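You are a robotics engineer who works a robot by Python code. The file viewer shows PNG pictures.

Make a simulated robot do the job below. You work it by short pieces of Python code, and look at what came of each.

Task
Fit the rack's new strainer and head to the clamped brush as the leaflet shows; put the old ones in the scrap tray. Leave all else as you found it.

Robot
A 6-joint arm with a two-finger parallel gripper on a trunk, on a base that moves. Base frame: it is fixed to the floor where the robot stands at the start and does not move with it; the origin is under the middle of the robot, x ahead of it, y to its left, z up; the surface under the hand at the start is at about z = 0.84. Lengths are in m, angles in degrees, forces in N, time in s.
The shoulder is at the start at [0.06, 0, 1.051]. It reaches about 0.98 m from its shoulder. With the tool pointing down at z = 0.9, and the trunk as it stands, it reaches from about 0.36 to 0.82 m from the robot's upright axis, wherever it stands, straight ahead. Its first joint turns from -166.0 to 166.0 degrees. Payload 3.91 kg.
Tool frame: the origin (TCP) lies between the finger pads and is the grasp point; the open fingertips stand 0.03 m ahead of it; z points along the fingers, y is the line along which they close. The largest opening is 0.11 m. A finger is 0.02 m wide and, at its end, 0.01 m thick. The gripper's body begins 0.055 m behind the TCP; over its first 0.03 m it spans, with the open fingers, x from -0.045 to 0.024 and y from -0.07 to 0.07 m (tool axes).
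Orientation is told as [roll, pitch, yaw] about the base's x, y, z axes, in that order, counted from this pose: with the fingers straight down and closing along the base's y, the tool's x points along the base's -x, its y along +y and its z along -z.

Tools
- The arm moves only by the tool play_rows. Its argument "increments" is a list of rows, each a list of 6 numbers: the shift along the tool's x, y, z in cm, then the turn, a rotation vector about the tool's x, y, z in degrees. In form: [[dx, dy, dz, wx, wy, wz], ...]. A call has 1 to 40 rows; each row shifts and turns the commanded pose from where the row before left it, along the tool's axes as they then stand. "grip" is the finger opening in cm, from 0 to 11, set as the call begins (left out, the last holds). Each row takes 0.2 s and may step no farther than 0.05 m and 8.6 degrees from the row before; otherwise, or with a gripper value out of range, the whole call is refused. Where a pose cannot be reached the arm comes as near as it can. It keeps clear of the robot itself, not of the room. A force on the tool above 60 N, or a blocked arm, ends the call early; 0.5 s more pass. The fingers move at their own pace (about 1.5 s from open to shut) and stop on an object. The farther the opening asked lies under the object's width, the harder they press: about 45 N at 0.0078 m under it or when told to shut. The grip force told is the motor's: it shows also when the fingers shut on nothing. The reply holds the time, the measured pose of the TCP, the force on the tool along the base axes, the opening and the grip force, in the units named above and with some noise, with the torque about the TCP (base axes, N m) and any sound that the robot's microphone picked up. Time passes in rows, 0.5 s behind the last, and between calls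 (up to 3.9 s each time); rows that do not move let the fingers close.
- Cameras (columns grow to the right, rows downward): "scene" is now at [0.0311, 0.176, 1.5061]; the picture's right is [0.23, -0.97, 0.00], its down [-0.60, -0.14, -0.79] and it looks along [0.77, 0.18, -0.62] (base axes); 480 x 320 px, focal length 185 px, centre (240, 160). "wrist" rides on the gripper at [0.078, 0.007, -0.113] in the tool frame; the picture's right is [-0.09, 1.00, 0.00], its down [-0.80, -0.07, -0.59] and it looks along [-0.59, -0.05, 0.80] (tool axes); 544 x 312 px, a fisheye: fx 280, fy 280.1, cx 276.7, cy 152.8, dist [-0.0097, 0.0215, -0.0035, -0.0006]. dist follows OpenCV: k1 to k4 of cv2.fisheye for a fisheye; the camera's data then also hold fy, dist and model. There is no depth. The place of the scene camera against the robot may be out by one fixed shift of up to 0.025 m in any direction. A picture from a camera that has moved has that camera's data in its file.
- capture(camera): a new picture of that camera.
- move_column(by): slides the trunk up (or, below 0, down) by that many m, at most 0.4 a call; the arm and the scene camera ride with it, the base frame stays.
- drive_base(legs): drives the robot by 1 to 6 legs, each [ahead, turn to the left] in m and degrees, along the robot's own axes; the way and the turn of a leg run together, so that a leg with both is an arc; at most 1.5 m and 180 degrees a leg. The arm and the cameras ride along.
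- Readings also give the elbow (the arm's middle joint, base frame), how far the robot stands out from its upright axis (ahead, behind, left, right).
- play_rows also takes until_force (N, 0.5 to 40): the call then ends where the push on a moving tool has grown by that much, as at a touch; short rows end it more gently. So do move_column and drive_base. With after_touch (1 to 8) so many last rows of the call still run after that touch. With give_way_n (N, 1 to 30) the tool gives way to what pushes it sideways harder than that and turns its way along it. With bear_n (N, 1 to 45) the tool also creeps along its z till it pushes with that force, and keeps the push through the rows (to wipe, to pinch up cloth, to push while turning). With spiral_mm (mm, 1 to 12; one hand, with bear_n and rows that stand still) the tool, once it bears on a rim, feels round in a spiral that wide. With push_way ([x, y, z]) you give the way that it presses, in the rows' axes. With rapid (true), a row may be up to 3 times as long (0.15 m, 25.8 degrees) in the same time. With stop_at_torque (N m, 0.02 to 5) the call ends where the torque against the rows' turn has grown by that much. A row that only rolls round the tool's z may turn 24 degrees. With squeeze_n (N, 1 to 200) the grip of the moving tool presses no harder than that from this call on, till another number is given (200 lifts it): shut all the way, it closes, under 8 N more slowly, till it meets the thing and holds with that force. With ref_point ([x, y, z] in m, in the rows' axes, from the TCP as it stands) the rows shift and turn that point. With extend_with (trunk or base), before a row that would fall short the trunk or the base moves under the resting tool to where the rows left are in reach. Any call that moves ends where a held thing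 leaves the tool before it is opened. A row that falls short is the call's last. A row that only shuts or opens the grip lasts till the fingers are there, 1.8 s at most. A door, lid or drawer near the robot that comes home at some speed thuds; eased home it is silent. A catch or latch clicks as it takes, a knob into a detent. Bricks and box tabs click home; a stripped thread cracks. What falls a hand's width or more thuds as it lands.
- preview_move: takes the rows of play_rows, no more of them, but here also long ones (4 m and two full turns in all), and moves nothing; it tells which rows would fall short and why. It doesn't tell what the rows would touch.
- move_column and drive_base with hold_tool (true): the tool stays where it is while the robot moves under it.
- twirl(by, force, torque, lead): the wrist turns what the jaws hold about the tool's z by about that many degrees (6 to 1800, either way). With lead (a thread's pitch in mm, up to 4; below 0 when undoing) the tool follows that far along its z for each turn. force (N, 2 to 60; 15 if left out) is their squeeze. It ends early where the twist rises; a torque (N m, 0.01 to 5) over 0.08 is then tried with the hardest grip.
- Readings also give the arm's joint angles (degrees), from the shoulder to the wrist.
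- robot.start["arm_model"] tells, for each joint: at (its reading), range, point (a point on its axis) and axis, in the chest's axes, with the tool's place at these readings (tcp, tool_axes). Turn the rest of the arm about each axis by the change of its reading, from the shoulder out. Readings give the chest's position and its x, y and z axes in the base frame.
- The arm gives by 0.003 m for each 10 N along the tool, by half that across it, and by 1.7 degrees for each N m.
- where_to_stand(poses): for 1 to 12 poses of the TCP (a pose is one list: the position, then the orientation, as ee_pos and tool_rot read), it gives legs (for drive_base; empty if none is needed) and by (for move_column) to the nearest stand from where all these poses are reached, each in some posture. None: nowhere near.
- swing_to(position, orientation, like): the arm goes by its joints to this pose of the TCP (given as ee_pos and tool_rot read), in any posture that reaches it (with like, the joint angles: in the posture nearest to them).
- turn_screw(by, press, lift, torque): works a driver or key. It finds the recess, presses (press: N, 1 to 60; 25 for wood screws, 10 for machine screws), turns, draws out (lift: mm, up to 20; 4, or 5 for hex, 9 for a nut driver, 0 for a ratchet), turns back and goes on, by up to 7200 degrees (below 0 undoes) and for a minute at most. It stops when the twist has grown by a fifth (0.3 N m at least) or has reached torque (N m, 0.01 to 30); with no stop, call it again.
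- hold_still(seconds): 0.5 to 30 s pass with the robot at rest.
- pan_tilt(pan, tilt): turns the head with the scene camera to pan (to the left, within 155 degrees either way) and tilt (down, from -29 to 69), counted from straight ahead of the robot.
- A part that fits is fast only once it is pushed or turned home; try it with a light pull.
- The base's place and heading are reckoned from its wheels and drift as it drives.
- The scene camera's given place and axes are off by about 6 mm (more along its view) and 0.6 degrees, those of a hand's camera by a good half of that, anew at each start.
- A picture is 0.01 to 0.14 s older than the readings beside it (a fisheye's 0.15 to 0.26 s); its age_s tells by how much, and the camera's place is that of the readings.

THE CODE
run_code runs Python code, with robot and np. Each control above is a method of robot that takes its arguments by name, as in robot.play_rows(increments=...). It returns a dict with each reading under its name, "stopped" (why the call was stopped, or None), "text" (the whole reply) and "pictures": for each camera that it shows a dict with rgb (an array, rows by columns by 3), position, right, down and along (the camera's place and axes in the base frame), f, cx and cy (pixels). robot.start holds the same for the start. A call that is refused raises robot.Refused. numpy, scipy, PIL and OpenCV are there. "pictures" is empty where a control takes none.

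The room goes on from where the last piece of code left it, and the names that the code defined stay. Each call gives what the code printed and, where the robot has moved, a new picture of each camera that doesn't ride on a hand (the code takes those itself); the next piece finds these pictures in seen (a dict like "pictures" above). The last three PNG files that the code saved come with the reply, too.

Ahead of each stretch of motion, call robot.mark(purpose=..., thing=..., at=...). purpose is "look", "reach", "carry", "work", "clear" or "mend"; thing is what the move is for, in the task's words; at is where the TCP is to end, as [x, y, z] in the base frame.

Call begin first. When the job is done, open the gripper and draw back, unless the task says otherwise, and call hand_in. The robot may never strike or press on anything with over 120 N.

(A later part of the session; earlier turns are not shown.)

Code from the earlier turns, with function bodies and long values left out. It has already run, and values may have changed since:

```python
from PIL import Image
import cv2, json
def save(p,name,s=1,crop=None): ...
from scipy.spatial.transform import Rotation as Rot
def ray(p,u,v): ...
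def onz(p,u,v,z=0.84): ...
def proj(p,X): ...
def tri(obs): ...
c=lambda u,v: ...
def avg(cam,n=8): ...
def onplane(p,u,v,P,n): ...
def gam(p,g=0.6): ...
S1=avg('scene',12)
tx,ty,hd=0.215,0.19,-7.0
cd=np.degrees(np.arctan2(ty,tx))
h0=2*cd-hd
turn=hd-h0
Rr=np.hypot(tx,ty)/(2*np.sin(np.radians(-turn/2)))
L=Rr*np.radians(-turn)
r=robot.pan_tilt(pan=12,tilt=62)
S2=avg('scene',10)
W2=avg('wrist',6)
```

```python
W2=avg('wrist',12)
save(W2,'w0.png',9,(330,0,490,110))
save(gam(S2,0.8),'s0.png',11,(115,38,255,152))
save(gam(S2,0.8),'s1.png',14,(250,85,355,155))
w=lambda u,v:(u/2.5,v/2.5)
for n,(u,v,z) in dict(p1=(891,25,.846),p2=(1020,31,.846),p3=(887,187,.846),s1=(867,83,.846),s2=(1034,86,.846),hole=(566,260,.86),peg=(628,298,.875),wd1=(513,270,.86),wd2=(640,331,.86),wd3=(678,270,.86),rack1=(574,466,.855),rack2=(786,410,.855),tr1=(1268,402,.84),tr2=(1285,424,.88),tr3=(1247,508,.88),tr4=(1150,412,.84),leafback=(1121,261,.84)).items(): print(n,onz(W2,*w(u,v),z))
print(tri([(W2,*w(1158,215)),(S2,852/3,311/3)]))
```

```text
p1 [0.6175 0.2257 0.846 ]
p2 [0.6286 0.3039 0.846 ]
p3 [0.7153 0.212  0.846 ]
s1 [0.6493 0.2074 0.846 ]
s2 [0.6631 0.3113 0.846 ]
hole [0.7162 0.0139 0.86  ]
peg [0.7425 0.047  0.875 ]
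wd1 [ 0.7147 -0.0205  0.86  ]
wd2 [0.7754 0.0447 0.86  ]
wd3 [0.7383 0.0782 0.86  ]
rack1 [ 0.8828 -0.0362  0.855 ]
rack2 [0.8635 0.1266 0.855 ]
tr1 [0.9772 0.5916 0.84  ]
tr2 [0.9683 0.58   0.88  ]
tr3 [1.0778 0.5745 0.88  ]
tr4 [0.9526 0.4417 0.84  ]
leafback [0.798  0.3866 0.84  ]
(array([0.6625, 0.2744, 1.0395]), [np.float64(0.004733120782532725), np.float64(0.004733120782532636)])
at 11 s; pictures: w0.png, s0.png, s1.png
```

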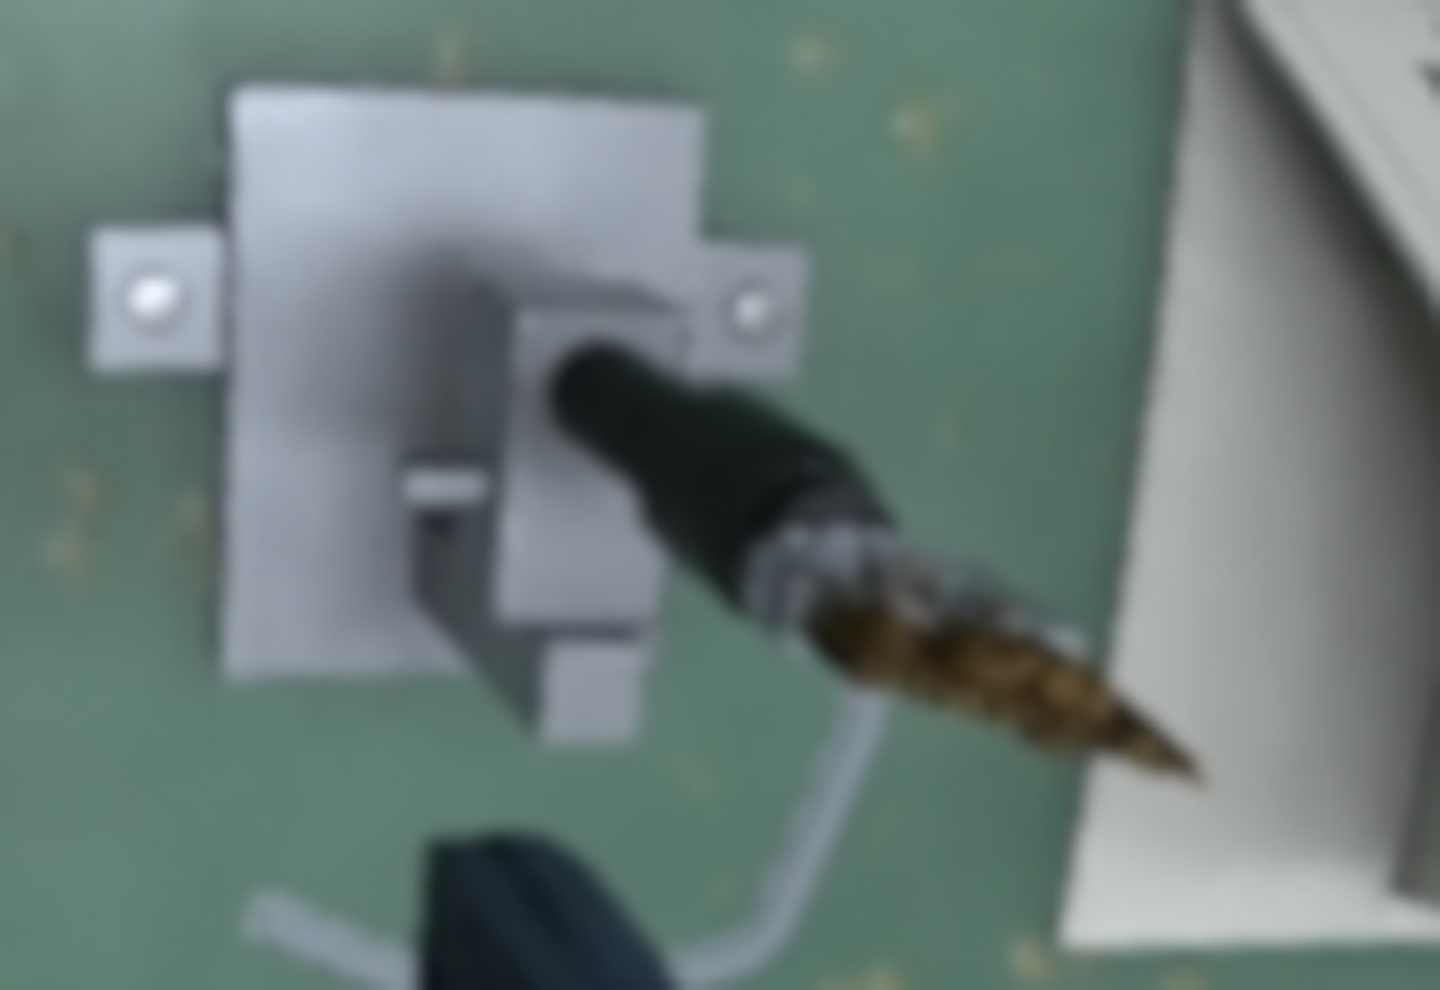

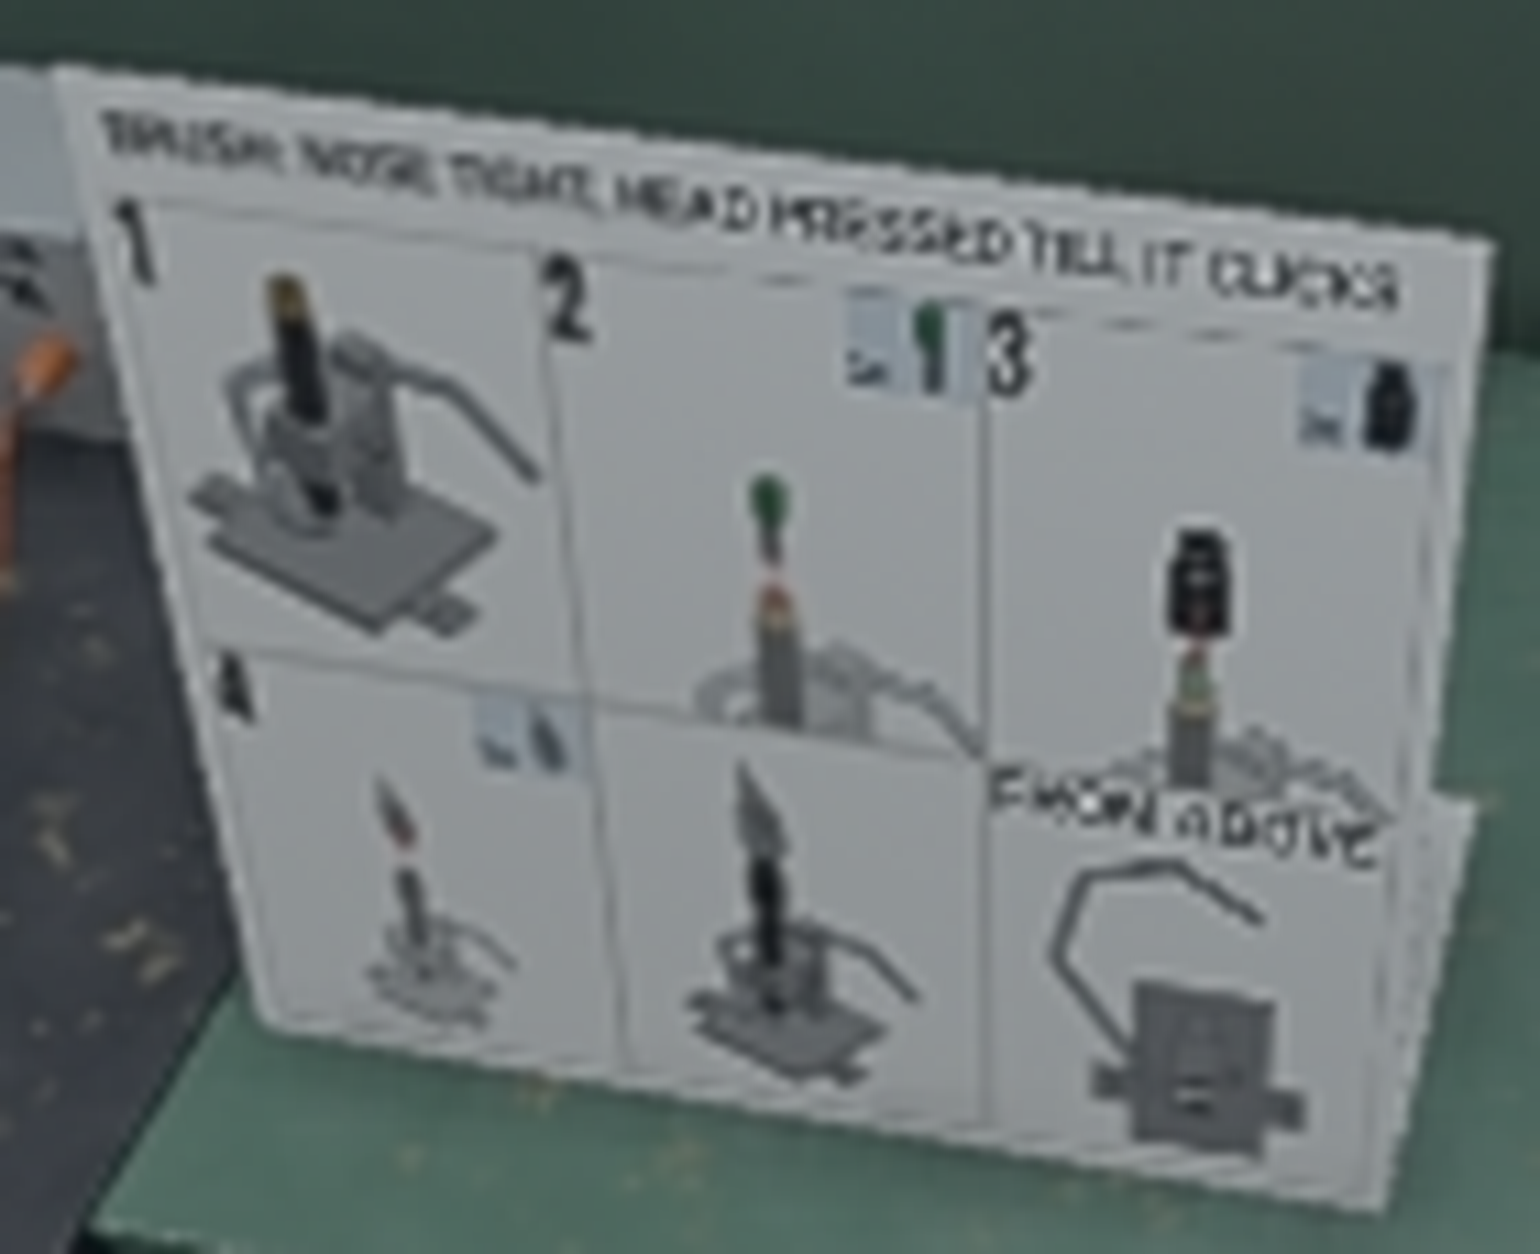

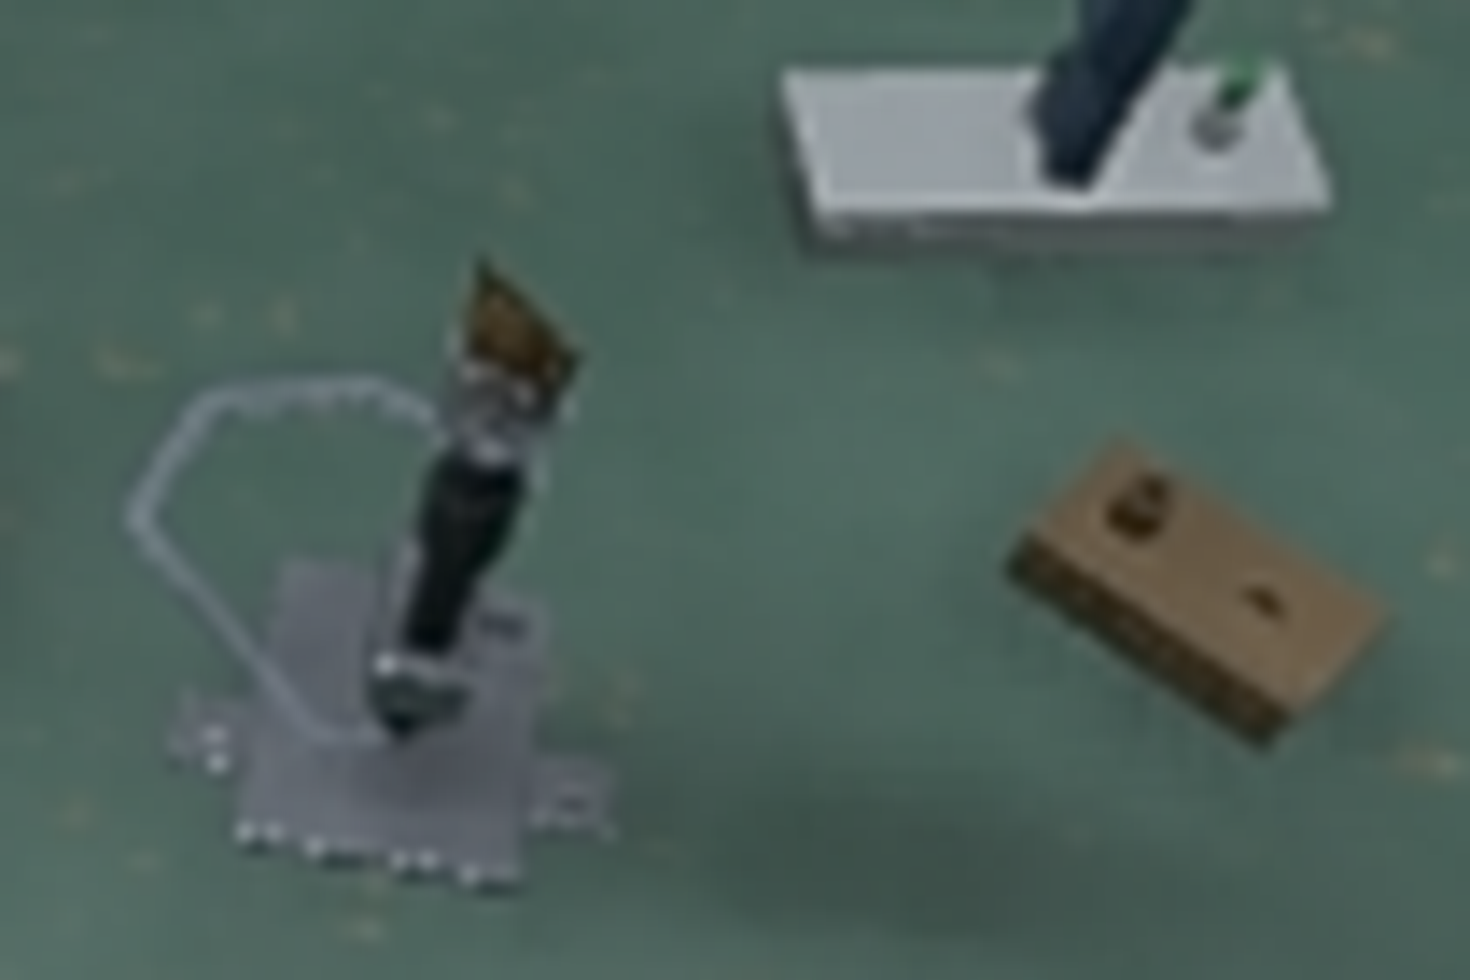

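```python
from scipy.spatial.transform import Slerp
from scipy.ndimage import gaussian_filter1d
R0=np.diag([-1.,1,-1])
def RR(roll=0,pitch=0,yaw=0): return Rot.from_euler('xyz',[roll,pitch,yaw],degrees=True).as_matrix()@R0
def rpy(R): return Rot.from_matrix(R@R0.T).as_euler('xyz',degrees=True)
LAST={'r':r}
def cur():
    r=LAST['r']; return np.array(r['ee_pos']),RR(*r['tool_rot'])
def brief(r):
    LAST['r']=r
    skip=('elbow','trunk travel','robot x','stands out','chest','head pan')
    print(' | '.join(l for l in r['text'].split('\n') if not l.startswith(skip)), '| stopped:',r['stopped'])
    return r
def path(wps,v=0.035,w=7.5,blend=0.0,start=None,ease=True):
    """poses along waypoints; v m/row, w deg/row; blend in rows"""
    P,R=start or cur(); Ps=[P];Rs=[R]
    for p,Rn in wps: Ps.append(np.array(p,float)); Rs.append(Rs[-1] if Rn is None else Rn)
    T=[0]
    for i in range(len(Ps)-1):
        T.append(T[-1]+max(np.linalg.norm(Ps[i+1]-Ps[i])/v,np.degrees(Rot.from_matrix(Rs[i].T@Rs[i+1]).magnitude())/w,1e-3))
    T=np.array(T); tt=np.linspace(0,T[-1],800); PP=np.stack([np.interp(tt,T,np.array(Ps)[:,k]) for k in range(3)],1)
    if blend>0:
        ext=np.vstack([2*PP[0]-PP[:0:-1],PP,2*PP[-1]-PP[-2::-1]]); PP=gaussian_filter1d(ext,blend/(tt[1]),axis=0)[799:1599]
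    if ease and T[-1]>2.5:
        n=int(np.ceil(T[-1]-2.2))+4; wt=np.ones(n); wt[[0,-1]]=.35; wt[[1,-2]]=.75
    else: wt=np.ones(int(np.ceil(T[-1])))
    s=np.clip(np.cumsum(wt)/wt.sum()*T[-1],0,T[-1]); sl=Slerp(T,Rot.from_matrix(Rs))
    return [(P,R)]+[(np.array([np.interp(x,tt,PP[:,k]) for k in range(3)]),sl(x).as_matrix()) for x in s]
def torows(ps):
    return [[float(x) for x in np.r_[100*a[1].T@(b[0]-a[0]),np.degrees(Rot.from_matrix(a[1].T@b[1]).as_rotvec())]] for a,b in zip(ps[:-1],ps[1:])]
def go(wps,v=0.035,w=7.5,blend=0.0,still=0,**kw):
    rows=torows(path(wps,v,w,blend))+[[0]*6]*still
    while rows:
        r=brief(robot.play_rows(increments=rows[:40],**kw)); rows=rows[40:]
        if r['stopped']: break
    return r
VIEWS={}
def look(name,n=8):
    p=avg('wrist',n); p['tcp'],p['R']=cur(); p['gw']=LAST['r']['gripper_width']; VIEWS[name]=p; return p
W2['tcp'],W2['R']=cur(); W2['gw']=0.11; VIEWS['W2']=W2
robot.mark(purpose='reach',thing='the old head',at=[0.656,0.259,1.02])
r=go([([0.628,0.222,1.095],RR(yaw=35))])
A=look('A'); save(A,'w0.png',2.5); 
u,v=proj(A,[0.656,0.259,0.98])[0]; save(A,'w1.png',7,(int(u-70),max(0,int(v-80)),int(u+70),int(v+80)))
```

```text
t: 13.1 | ee_pos: [0.6278, 0.2219, 1.0933] | tool_rot: [0.1, 0.2, 35.0] | wrist_force: [-0.2, -0.8, 0.2] | torque: [0.01, -0.05, 0.01] | gripper_width: 0.1101 | grip_force: 0.1 | joint angles: [-10.1, -2.6, 0.0, 122.9, 0.1, 59.9, -32.5] | joints allow a turn about the tool's z of: [200.0, -140.0] | stopped: None
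at 13 s; pictures: scene, w0.png, w1.png
```

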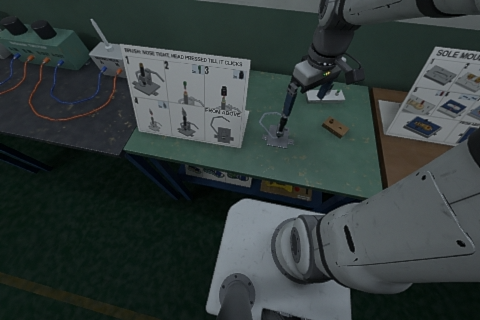

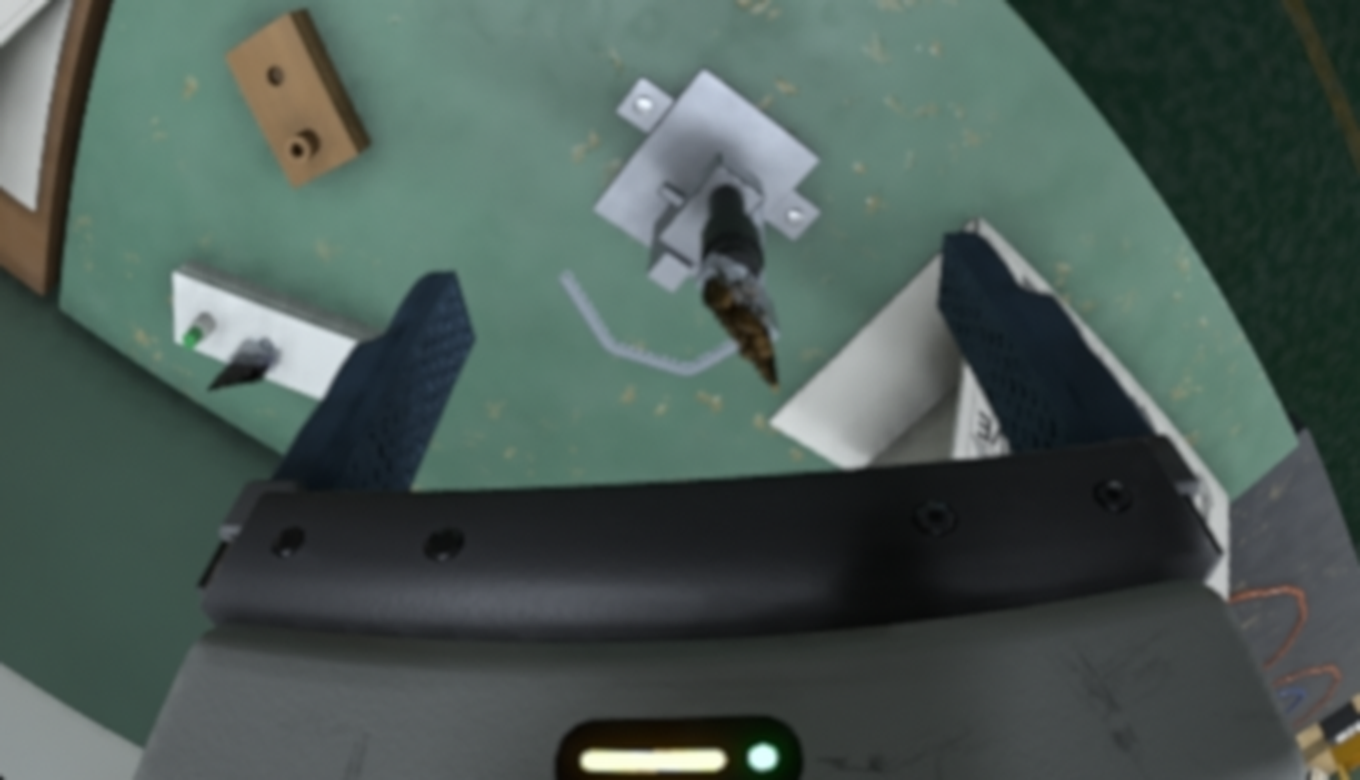

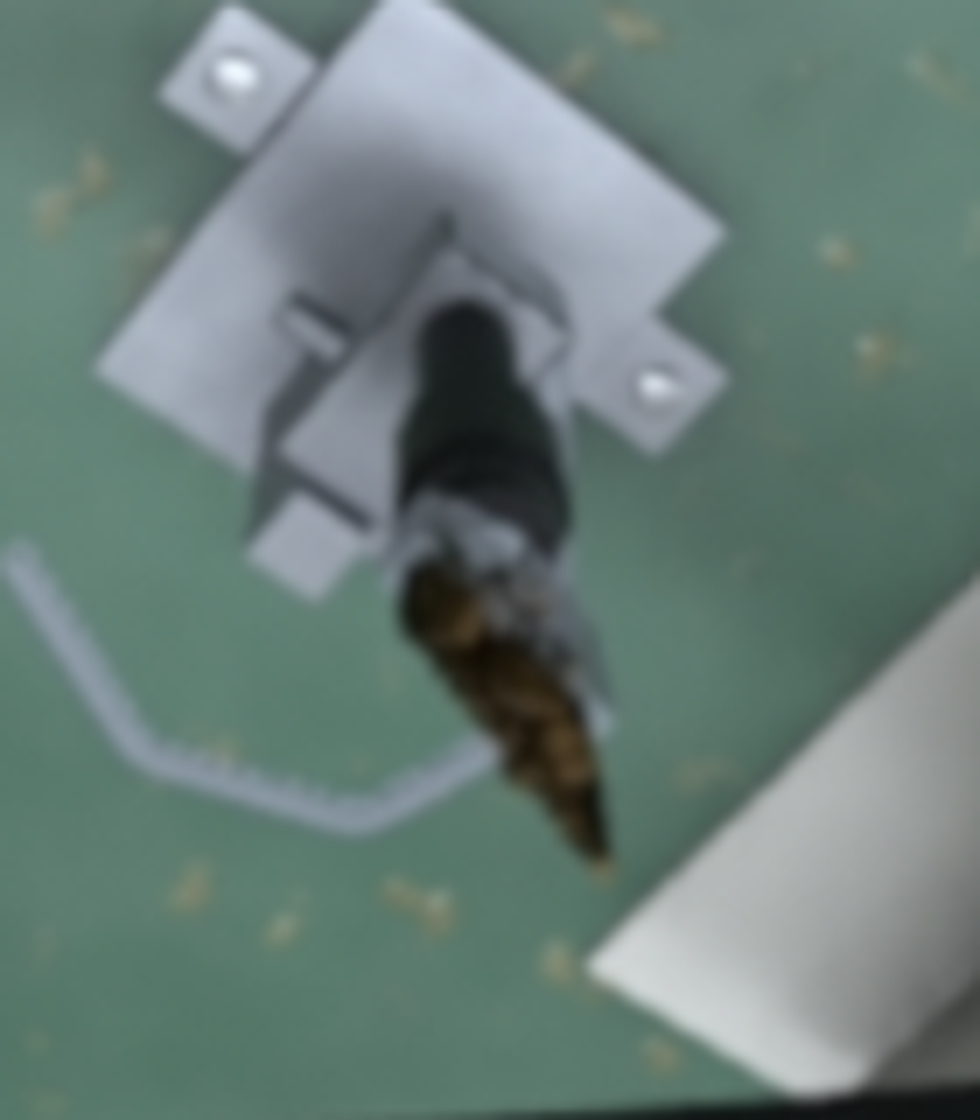

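```python
pairs=dict(p1=((891,25),(703,68)),p2=((1020,31),(820,160)),p3=((887,187),(594,208)),s1=((867,83),(644,104)),s2=((1034,86),(794,215)),hole=((566,260),(276,75)),peg=((628,301),(297,150)),wd1=((513,270),(227,55)),wd2=((640,331),(296,187)),tip=((1159,217),(776,387)),rack1=((574,466),(173,273)),lb=((1121,261),(769,422)),post=((990,191),(669,271)))
for n,(a,b) in pairs.items(): print(n,tri([(W2,*w(*a)),(A,*w(*b))]))
save(A,'w1.png',12,(55,90,160,175))
save(A,'w2.png',12,(80,0,160,85))
print(A['position'],A['right'],A['down'],A['along'])
for p in (W2,A): print(p['R'].T@(p['position']-p['tcp']), p['R'].T@np.c_[p['right'],p['down'],p['along']])
```

```text
p1 (array([0.6141, 0.2224, 0.8597]), [np.float64(0.0010671913483491454), np.float64(0.0010671913483490953)])
p2 (array([0.6267, 0.3024, 0.8495]), [np.float64(0.0011447101999892463), np.float64(0.001144710199989334)])
p3 (array([0.7119, 0.2108, 0.8511]), [np.float64(0.0011477752272878404), np.float64(0.0011477752272882305)])
s1 (array([0.6477, 0.207 , 0.8481]), [np.float64(0.0011086107880304544), np.float64(0.0011086107880306265)])
s2 (array([0.6584, 0.3051, 0.8589]), [np.float64(0.0009850604264347307), np.float64(0.0009850604264347775)])
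hole (array([0.7152, 0.0139, 0.8597]), [np.float64(0.0010439028430758517), np.float64(0.00104390284307614)])
peg (array([0.743 , 0.0467, 0.8761]), [np.float64(0.0007697145484712669), np.float64(0.0007697145484714701)])
wd1 (array([ 0.7136, -0.0196,  0.8622]), [np.float64(0.00010877901720792502), np.float64(0.00010877901720765878)])
wd2 (array([0.7769, 0.0438, 0.8557]), [np.float64(0.0008322218916654106), np.float64(0.000832221891665588)])
tip (array([0.6553, 0.2684, 1.0425]), [np.float64(0.0012996441341862138), np.float64(0.0012996441341862537)])
rack1 (array([ 0.8751, -0.0331,  0.862 ]), [np.float64(0.0012876434272826832), np.float64(0.001287643427282486)])
lb (array([0.781 , 0.3694, 0.8656]), [np.float64(0.0009588405822476927), np.float64(0.0009588405822477242)])
post (array([0.6933, 0.2498, 0.9208]), [np.float64(0.0008104926843729385), np.float64(0.0008104926843726381)])
[0.56   0.1847 1.2072] [-0.4993  0.8664  0.0022] [0.699  0.4014 0.5919] [ 0.512  0.297 -0.806]
[ 0.0781  0.0074 -0.1116] [[-0.0869 -0.8025 -0.5904]
 [ 0.9963 -0.0696 -0.0521]
 [ 0.0007 -0.5926  0.8054]]
[ 0.0773  0.0086 -0.1136] [[-0.0879 -0.8007 -0.5926]
 [ 0.9961 -0.0711 -0.0518]
 [-0.0008 -0.5948  0.8038]]
at 13 s; pictures: w1.png, w2.png
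```

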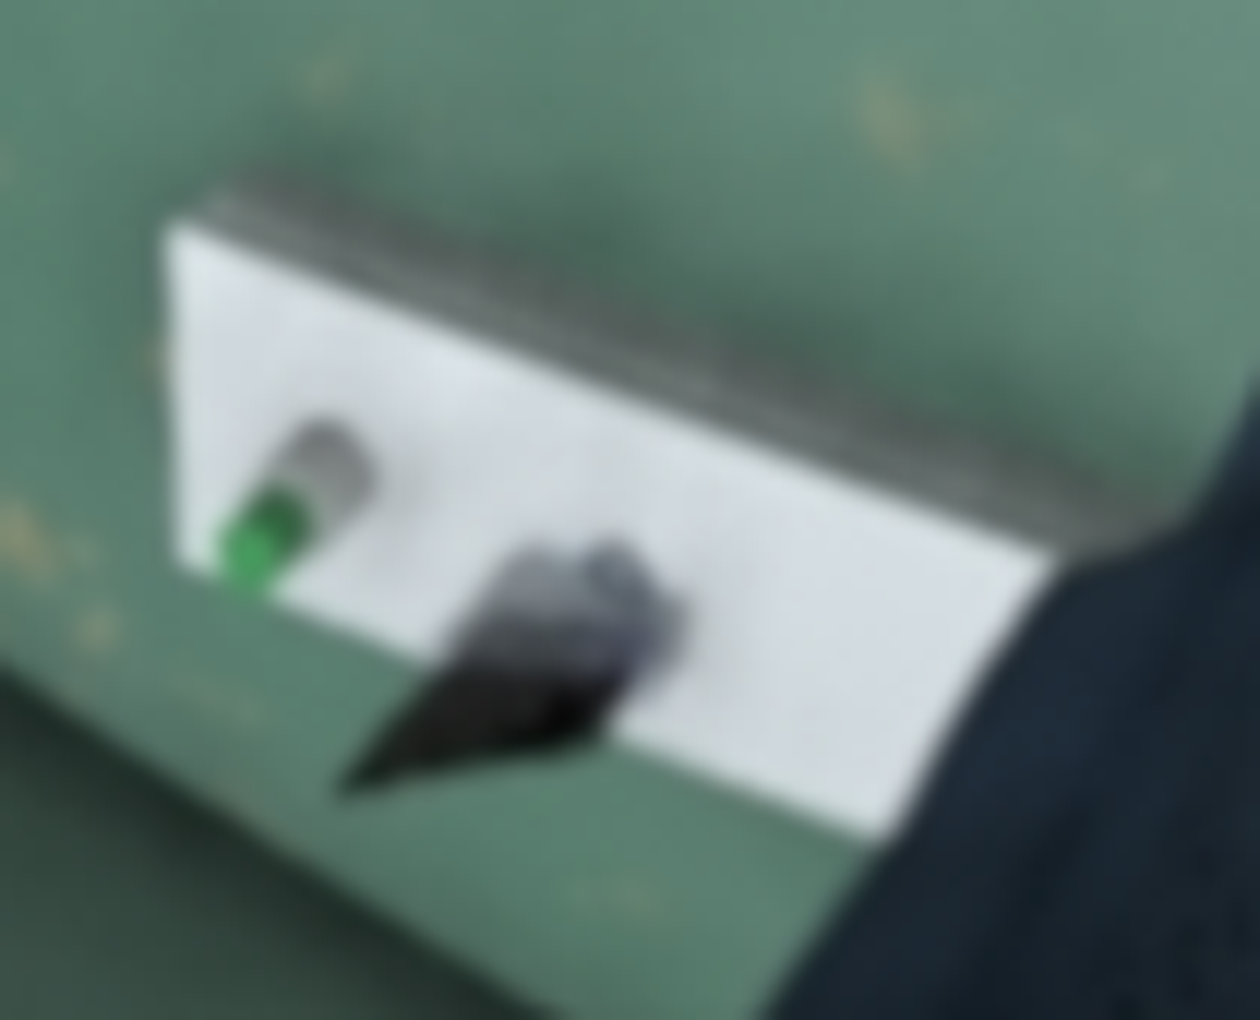

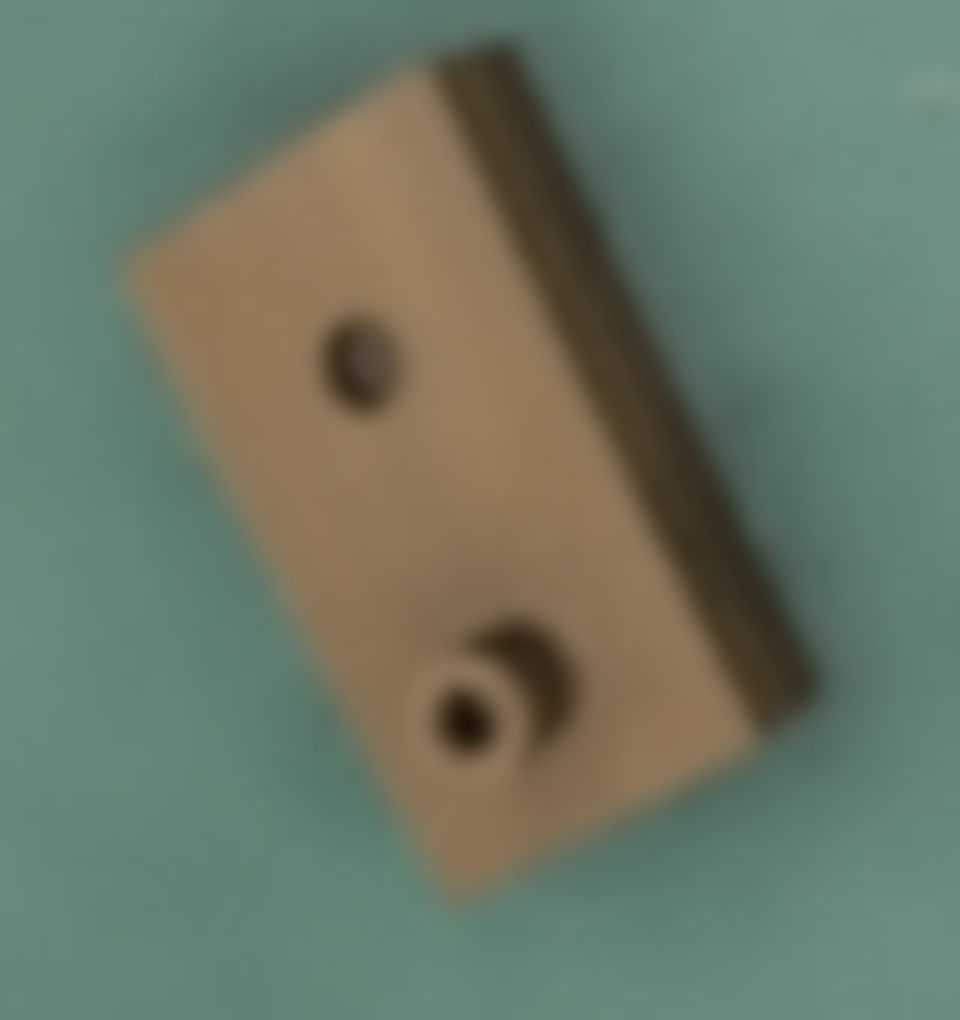

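```python
CMD={'P':np.array([0.628,0.222,1.095]),'R':RR(yaw=35)}
W2['cP'],W2['cR']=W2['tcp'],W2['R']; A['cP'],A['cR']=CMD['P'].copy(),CMD['R'].copy()
LOG=[]
def resid(r):
    P,R=np.array(r['ee_pos']),RR(*r['tool_rot'])
    d=1000*(P-CMD['P']); a=np.degrees(Rot.from_matrix(R@CMD['R'].T).as_rotvec())
    LOG.append((CMD['P'].copy(),CMD['R'].copy(),r)); print('   meas-cmd mm',d.round(1),'deg',a.round(2))
def go(wps,v=0.035,w=7.5,blend=0.0,still=0,ease=True,**kw):
    ps=path(wps,v,w,blend,start=(CMD['P'],CMD['R']),ease=ease)
    rows=torows(ps)+[[0]*6]*still
    while rows:
        r=brief(robot.play_rows(increments=rows[:40],**kw)); rows=rows[40:]
        if r['stopped']: break
    if r['stopped']: CMD['P'],CMD['R']=cur(); print('   CMD reset to reading')
    else: CMD['P'],CMD['R']=ps[-1][0].copy(),ps[-1][1].copy(); resid(r)
    return r
def look(name,n=8):
    p=avg('wrist',n); p['tcp'],p['R']=cur(); p['cP'],p['cR']=CMD['P'].copy(),CMD['R'].copy(); p['gw']=LAST['r']['gripper_width']; VIEWS[name]=p; return p
def zoom(p,X,name,hw=50,hh=50,s=10,g=0.8):
    u,v=proj(p,X)[0]; x0=int(np.clip(u-hw,0,p['rgb'].shape[1]-2*hw)); y0=int(np.clip(v-hh,0,p['rgb'].shape[0]-2*hh))
    save(gam(p,g),name,s,(x0,y0,x0+2*hw,y0+2*hh)); print(name,'origin',x0,y0,'scale',s)
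r=go([([0.654,0.257,1.088],RR(yaw=72)),([0.654,0.257,1.06],RR(yaw=82.5))],blend=0.7,grip=4.5)
B=look('B'); save(B,'w0.png',2.5); zoom(B,[0.654,0.257,0.99],'w1.png',55,65,8)
```

```text
t: 15.3 | ee_pos: [0.6531, 0.2588, 1.0569] | tool_rot: [0.0, 0.3, 82.5] | wrist_force: [-0.1, -0.3, 0.8] | torque: [0.01, -0.02, 0.0] | gripper_width: 0.0453 | grip_force: 0.2 | joint angles: [-15.3, 3.7, 0.0, 121.9, -0.4, 54.4, -74.4] | joints allow a turn about the tool's z of: [240.0, -90.0] | stopped: None
   meas-cmd mm [-0.9  1.8 -3.1] deg [-0.3   0.04 -0.  ]
w1.png origin 219 24 scale 8
at 15 s; pictures: scene, w0.png, w1.png
```

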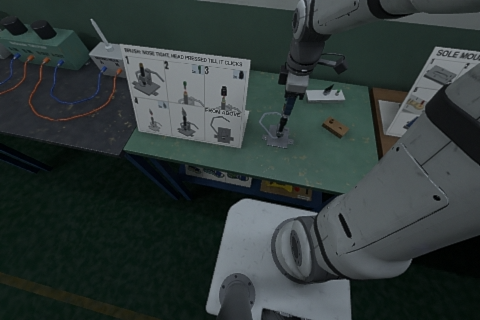

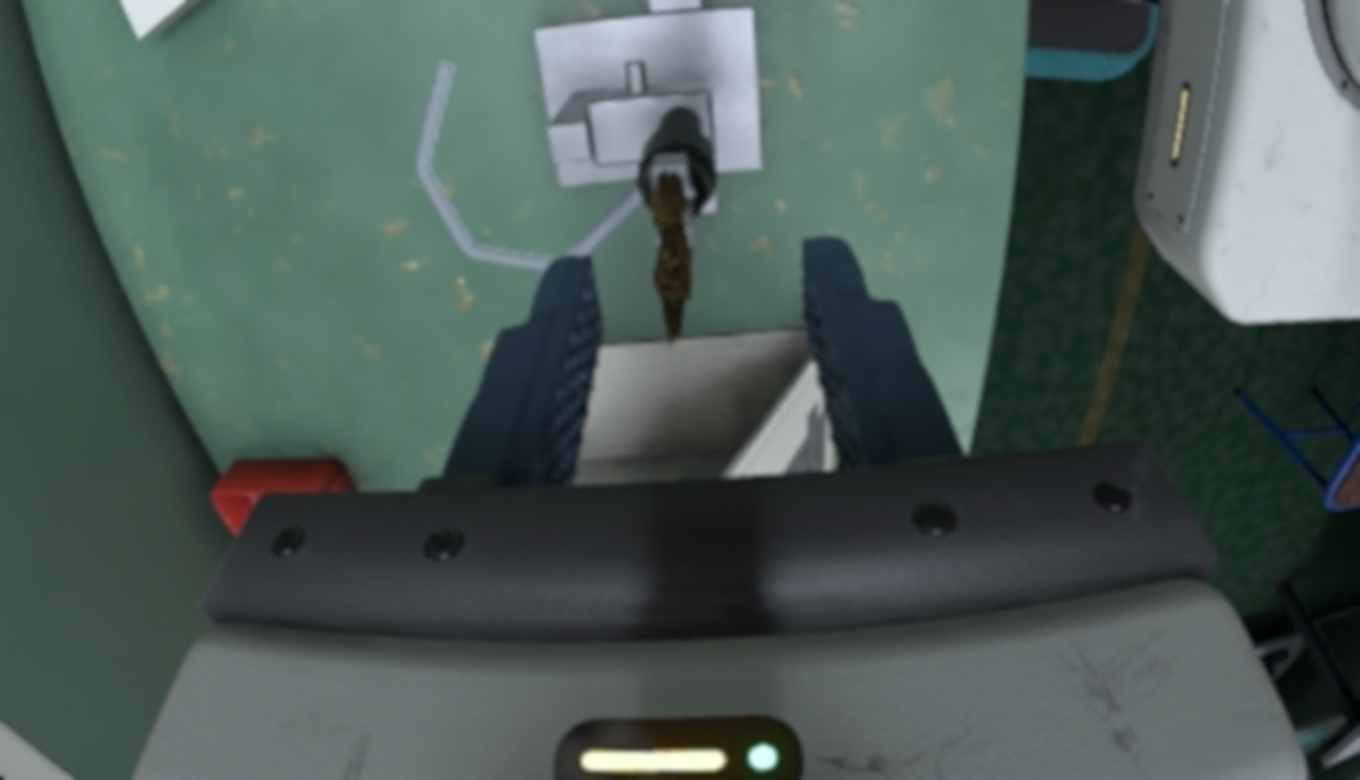

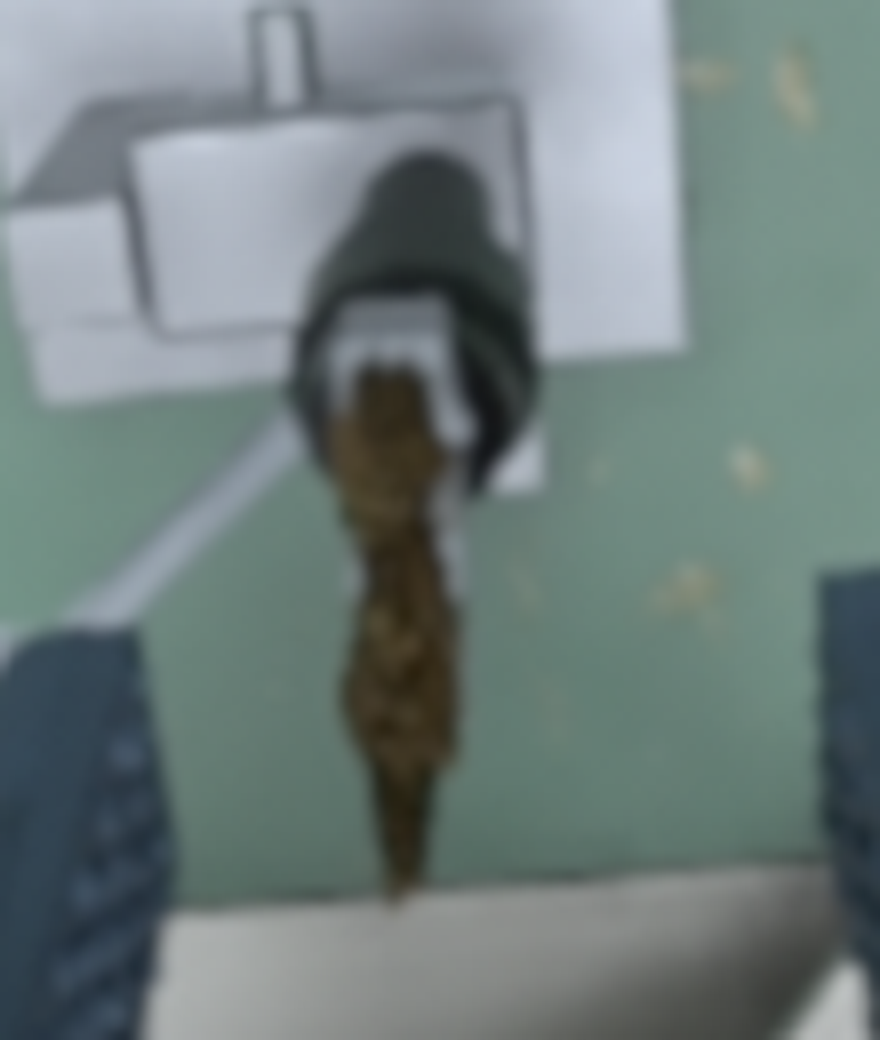

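```python
from scipy.optimize import least_squares
for p in (W2,A,B): print(p['R'].T@(p['position']-p['tcp']), p['cR'].T@(p['position']-p['cP']), (p['R'].T@np.c_[p['right'],p['down'],p['along']])[:,2],(p['cR'].T@np.c_[p['right'],p['down'],p['along']])[:,2])
print([robot.capture(camera='wrist')['pictures']['wrist']['position'] for i in range(3)])
print(robot.preview_move(increments=[[0,0,0,0,0,0]]))
def ortho(p,z=0.84,x=(0.47,1.08),y=(-0.15,0.45),res=0.001):
    xs=np.arange(x[0],x[1],res);ys=np.arange(y[0],y[1],res);X,Y=np.meshgrid(xs,ys,indexing='ij')
    uv=proj(p,np.c_[X.ravel(),Y.ravel(),np.full(X.size,z)]).reshape(*X.shape,2).astype(np.float32)-0.5
    return cv2.remap(p['rgbf'].astype(np.float32),uv[...,0],uv[...,1],cv2.INTER_CUBIC,borderValue=0)
Image.fromarray(np.clip(np.hstack([ortho(p) for p in (W2,A,B)]),0,255).astype(np.uint8)).save('o.png')
save(gam(B,0.6),'w1.png',9,(190,85,370,195))
```

```text
[ 0.0781  0.0074 -0.1116] [ 0.0781  0.0074 -0.1116] [-0.5904 -0.0521  0.8054] [-0.5904 -0.0521  0.8054]
[ 0.0773  0.0086 -0.1136] [ 0.0771  0.0084 -0.1122] [-0.5926 -0.0518  0.8038] [-0.5898 -0.0504  0.806 ]
[ 0.0796  0.007  -0.1142] [ 0.0773  0.0082 -0.1115] [-0.5913 -0.0506  0.8048] [-0.5871 -0.0506  0.8079]
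[array([0.6358, 0.1814, 1.1715]), array([0.6358, 0.1814, 1.1715]), array([0.6358, 0.1814, 1.1715])]
{'stopped': None, 'text': 'every row is in reach', 'every row is in reach': '', 'pictures': {}}
at 15 s; pictures: scene, o.png, w1.png
```

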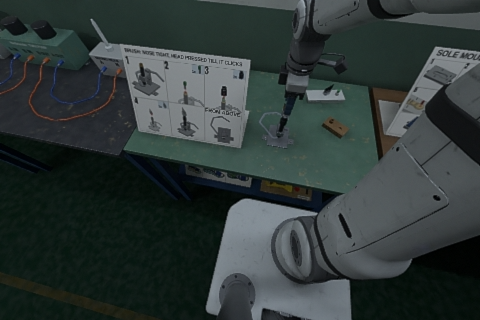

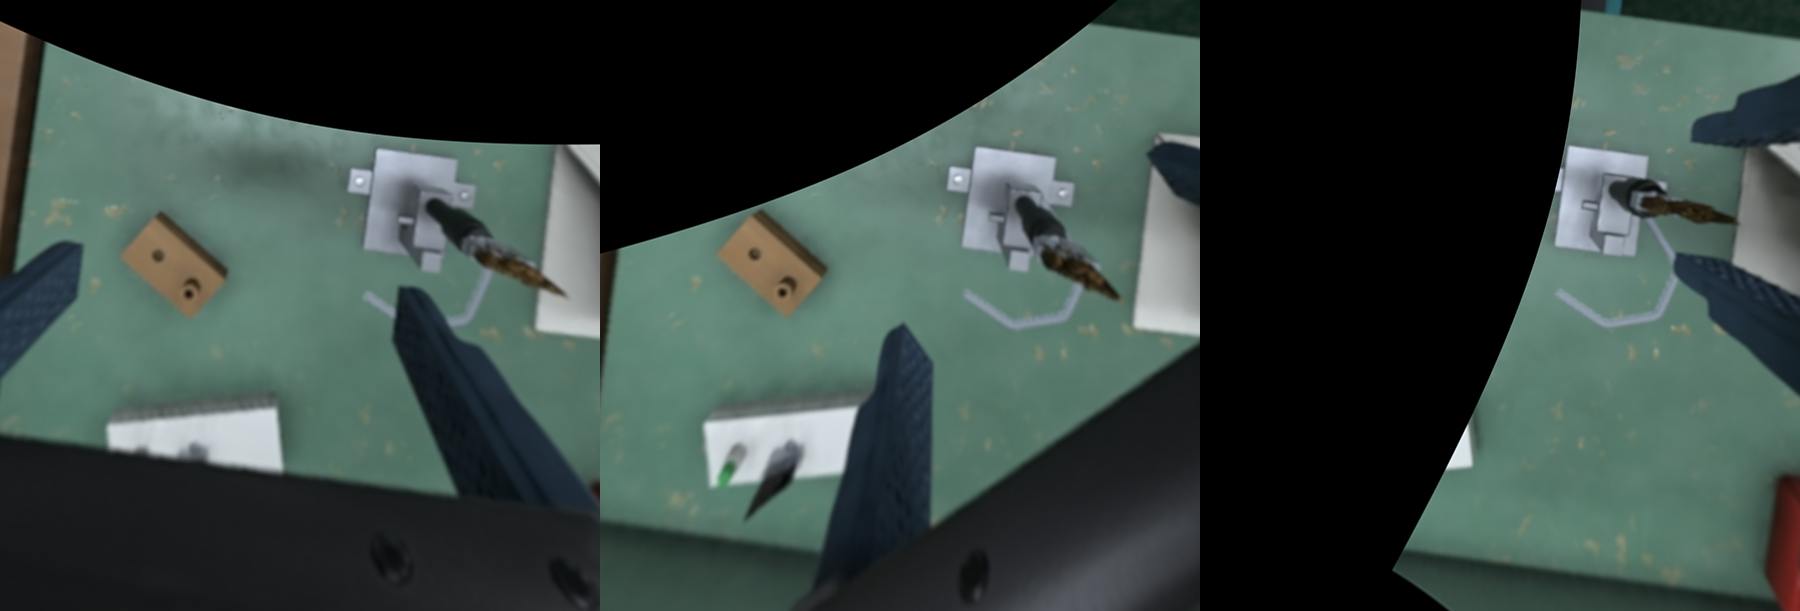

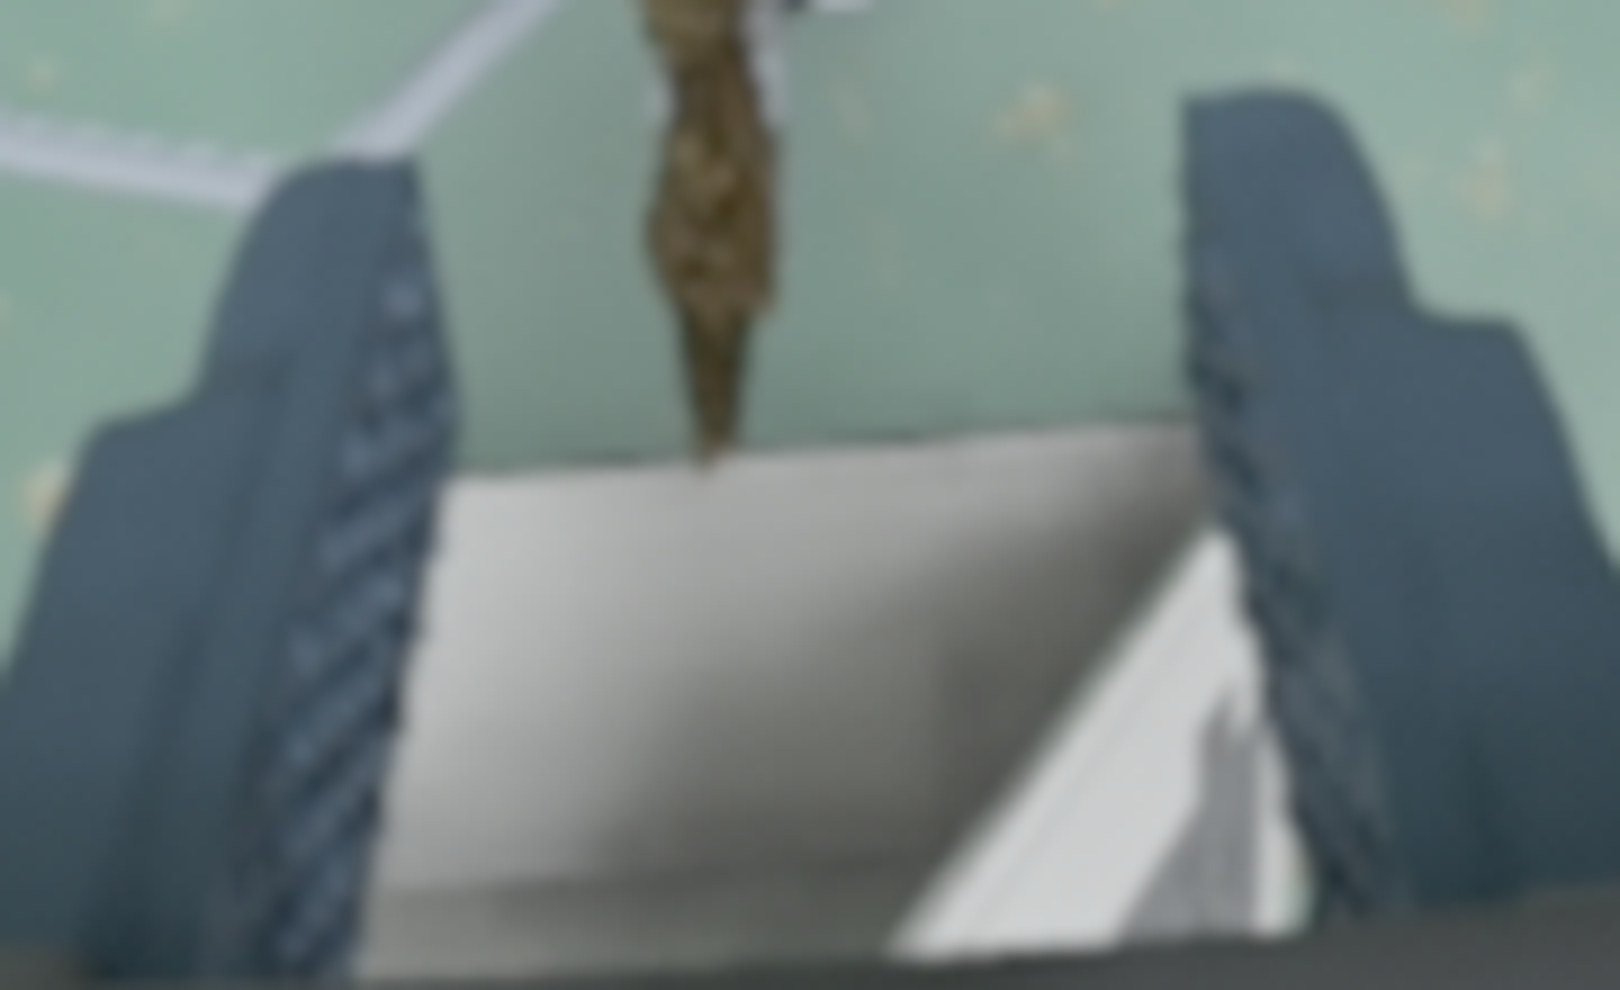

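```python
from scipy import ndimage as ndi
def GR(p):
    U,_,Vt=np.linalg.svd(np.c_[p['g_right'],p['g_down'],p['g_along']]); return U@Vt
def keep(p):
    if 'g_position' not in p:
        for k in ('position','right','down','along'): p['g_'+k]=np.array(p[k])
    return p
CAL={'x':np.zeros(6),'zt':0.84}
def applycal(p,x=None,d=None):
    keep(p); x=CAL['x'] if x is None else x
    if d is not None: x=x+d
    G=GR(p); q=p
    q['position']=p['g_position']+G@x[:3]; M=G@Rot.from_rotvec(x[3:6]).as_matrix()
    q['right'],q['down'],q['along']=M.T; return q
def featimg(p):
    a=p['rgbf']; s=a.sum(2)+1
    green=((a[...,1]-a[...,2])/s>0.017)&(a[...,1]>85)&((a[...,0]-a[...,1])/s<0.03)
    green=ndi.binary_erosion(green,iterations=3)
    f=(a[...,0])/(a[...,1]+1)
    wgt=green.astype(float); lo=ndi.gaussian_filter(f*wgt,5)/(ndi.gaussian_filter(wgt,5)+1e-6)
    return np.dstack([(f-lo)*wgt,wgt,wgt])
X0,Y0=0.47,-0.15
def orthof(p):
    q=dict(p); q['rgbf']=featimg(p); o=ortho(q,CAL['zt'],(X0,1.10),(Y0,0.6)); return ndi.gaussian_filter(o[...,0],0.8),o[...,1]>0.95
def match(p,q,srch=12,h=9):
    fa,ma=orthof(p);fb,mb=orthof(q)
    ok=ndi.binary_erosion(ma,np.ones((2*h+1,2*h+1)))&ndi.binary_erosion(mb,np.ones((2*h+1,2*h+1)))
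    pk=(fa==ndi.maximum_filter(fa,13))&(fa>0.025)&ok; out=[]
    for i,j in zip(*np.nonzero(pk)):
        m=h+srch
        if i<m or j<m or i+m>=fa.shape[0] or j+m>=fa.shape[1]: continue
        cc=cv2.matchTemplate(fb[i-m:i+m+1,j-m:j+m+1],fa[i-h:i+h+1,j-h:j+h+1],cv2.TM_CCOEFF_NORMED)
        a,b=np.unravel_index(cc.argmax(),cc.shape)
        if cc[a,b]<0.85 or a in(0,2*srch) or b in (0,2*srch): continue
        da=.5*(cc[a-1,b]-cc[a+1,b])/(cc[a-1,b]-2*cc[a,b]+cc[a+1,b]); db=.5*(cc[a,b-1]-cc[a,b+1])/(cc[a,b-1]-2*cc[a,b]+cc[a,b+1])
        Xa=[X0+i*.001,Y0+j*.001,CAL['zt']];Xb=[X0+(i+a+da-srch)*.001,Y0+(j+b+db-srch)*.001,CAL['zt']]
        out.append(np.r_[proj(p,Xa)[0],proj(q,Xb)[0]])
    return np.array(out).reshape(-1,4)
def camrays(p,uv):
    x=(uv[:,0]-p['cx'])/p['f']; y=(uv[:,1]-p['cy'])/p['fy']; td=np.hypot(x,y); th=td; k=p['dist']
    for i in range(10): th=td/(1+k[0]*th**2+k[1]*th**4+k[2]*th**6+k[3]*th**8)
    s=np.sin(th)/np.maximum(td,1e-9); return np.c_[x*s,y*s,np.cos(th)]
def onzv(p,uv,z):
    d=camrays(p,uv)@np.array([p['right'],p['down'],p['along']]); o=p['position']; return o+d*((z-o[2])/d[:,2])[:,None]
for p in VIEWS.values(): applycal(p)
MT={}
for a,b in [('W2','A'),('W2','B'),('A','B')]: MT[a,b]=match(VIEWS[a],VIEWS[b]); print(a,b,len(MT[a,b]))
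def ba(sp=0.0002,sr=0.02,verbose=True):
    names=sorted({n for k in MT for n in k})
    def res(x):
        for i,n in enumerate(names): applycal(VIEWS[n],x[:6],x[7+6*i:13+6*i])
        out=[((onzv(VIEWS[a],m[:,:2],x[6])-onzv(VIEWS[b],m[:,2:],x[6]))[:,:2]/0.0003).ravel() for (a,b),m in MT.items() if len(m)]
        d=x[7:].reshape(-1,6)
        return np.concatenate(out+[x[:3]/0.003,x[3:6]/np.radians(.35),[(x[6]-.84)/.005],(d[:,:3]/sp).ravel(),(d[:,3:]/np.radians(sr)).ravel()])
    s=least_squares(res,np.r_[CAL['x'],CAL['zt'],np.zeros(6*len(names))],loss='soft_l1',f_scale=2,x_scale=0.001)
    rr=res(s.x); n=2*sum(len(m) for m in MT.values()); sd=np.sqrt(np.diag(np.linalg.inv(s.jac.T@s.jac)))
    print('t mm',(s.x[:3]*1e3).round(2),'+-',(sd[:3]*1e3).round(2),'rot',np.degrees(s.x[3:6]).round(3),'+-',np.degrees(sd[3:6]).round(3),'zt',s.x[6].round(4),sd[6].round(4),'rms mm',0.3*rr[:n].std())
    if verbose:
        for i,nm in enumerate(names): print(nm,(s.x[7+6*i:10+6*i]*1e3).round(2),np.degrees(s.x[10+6*i:13+6*i]).round(3))
    CAL['x']=s.x[:6];CAL['zt']=s.x[6]
ba(1e-5,0.001); ba()
```

```text
W2 A 15
W2 B 9
A B 21
t mm [-3.77  1.32 -1.47] +- [0.24 1.67 2.25] rot [-0.116 -1.476  1.531] +- [0.032 0.053 0.046] zt 0.834 0.0028 rms mm 0.2792173627414454
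A [ 0. -0. -0.] [ 0.  0. -0.]
B [-0.  0. -0.] [-0. -0.  0.]
W2 [0. 0. 0.] [-0.  0.  0.]
t mm [-3.65  1.81 -1.04] +- [0.51 1.7  2.27] rot [-0.112 -1.177  1.106] +- [0.05  0.168 0.232] zt 0.8344 0.0031 rms mm 0.269408499923665
A [-0.08 -0.18 -0.17] [ 0.018 -0.003 -0.012]
B [-0.01  0.14  0.04] [-0.006 -0.008  0.015]
W2 [0.08 0.04 0.12] [-0.012  0.009 -0.   ]
at 15 s; pictures: none, as the robot has not moved
```

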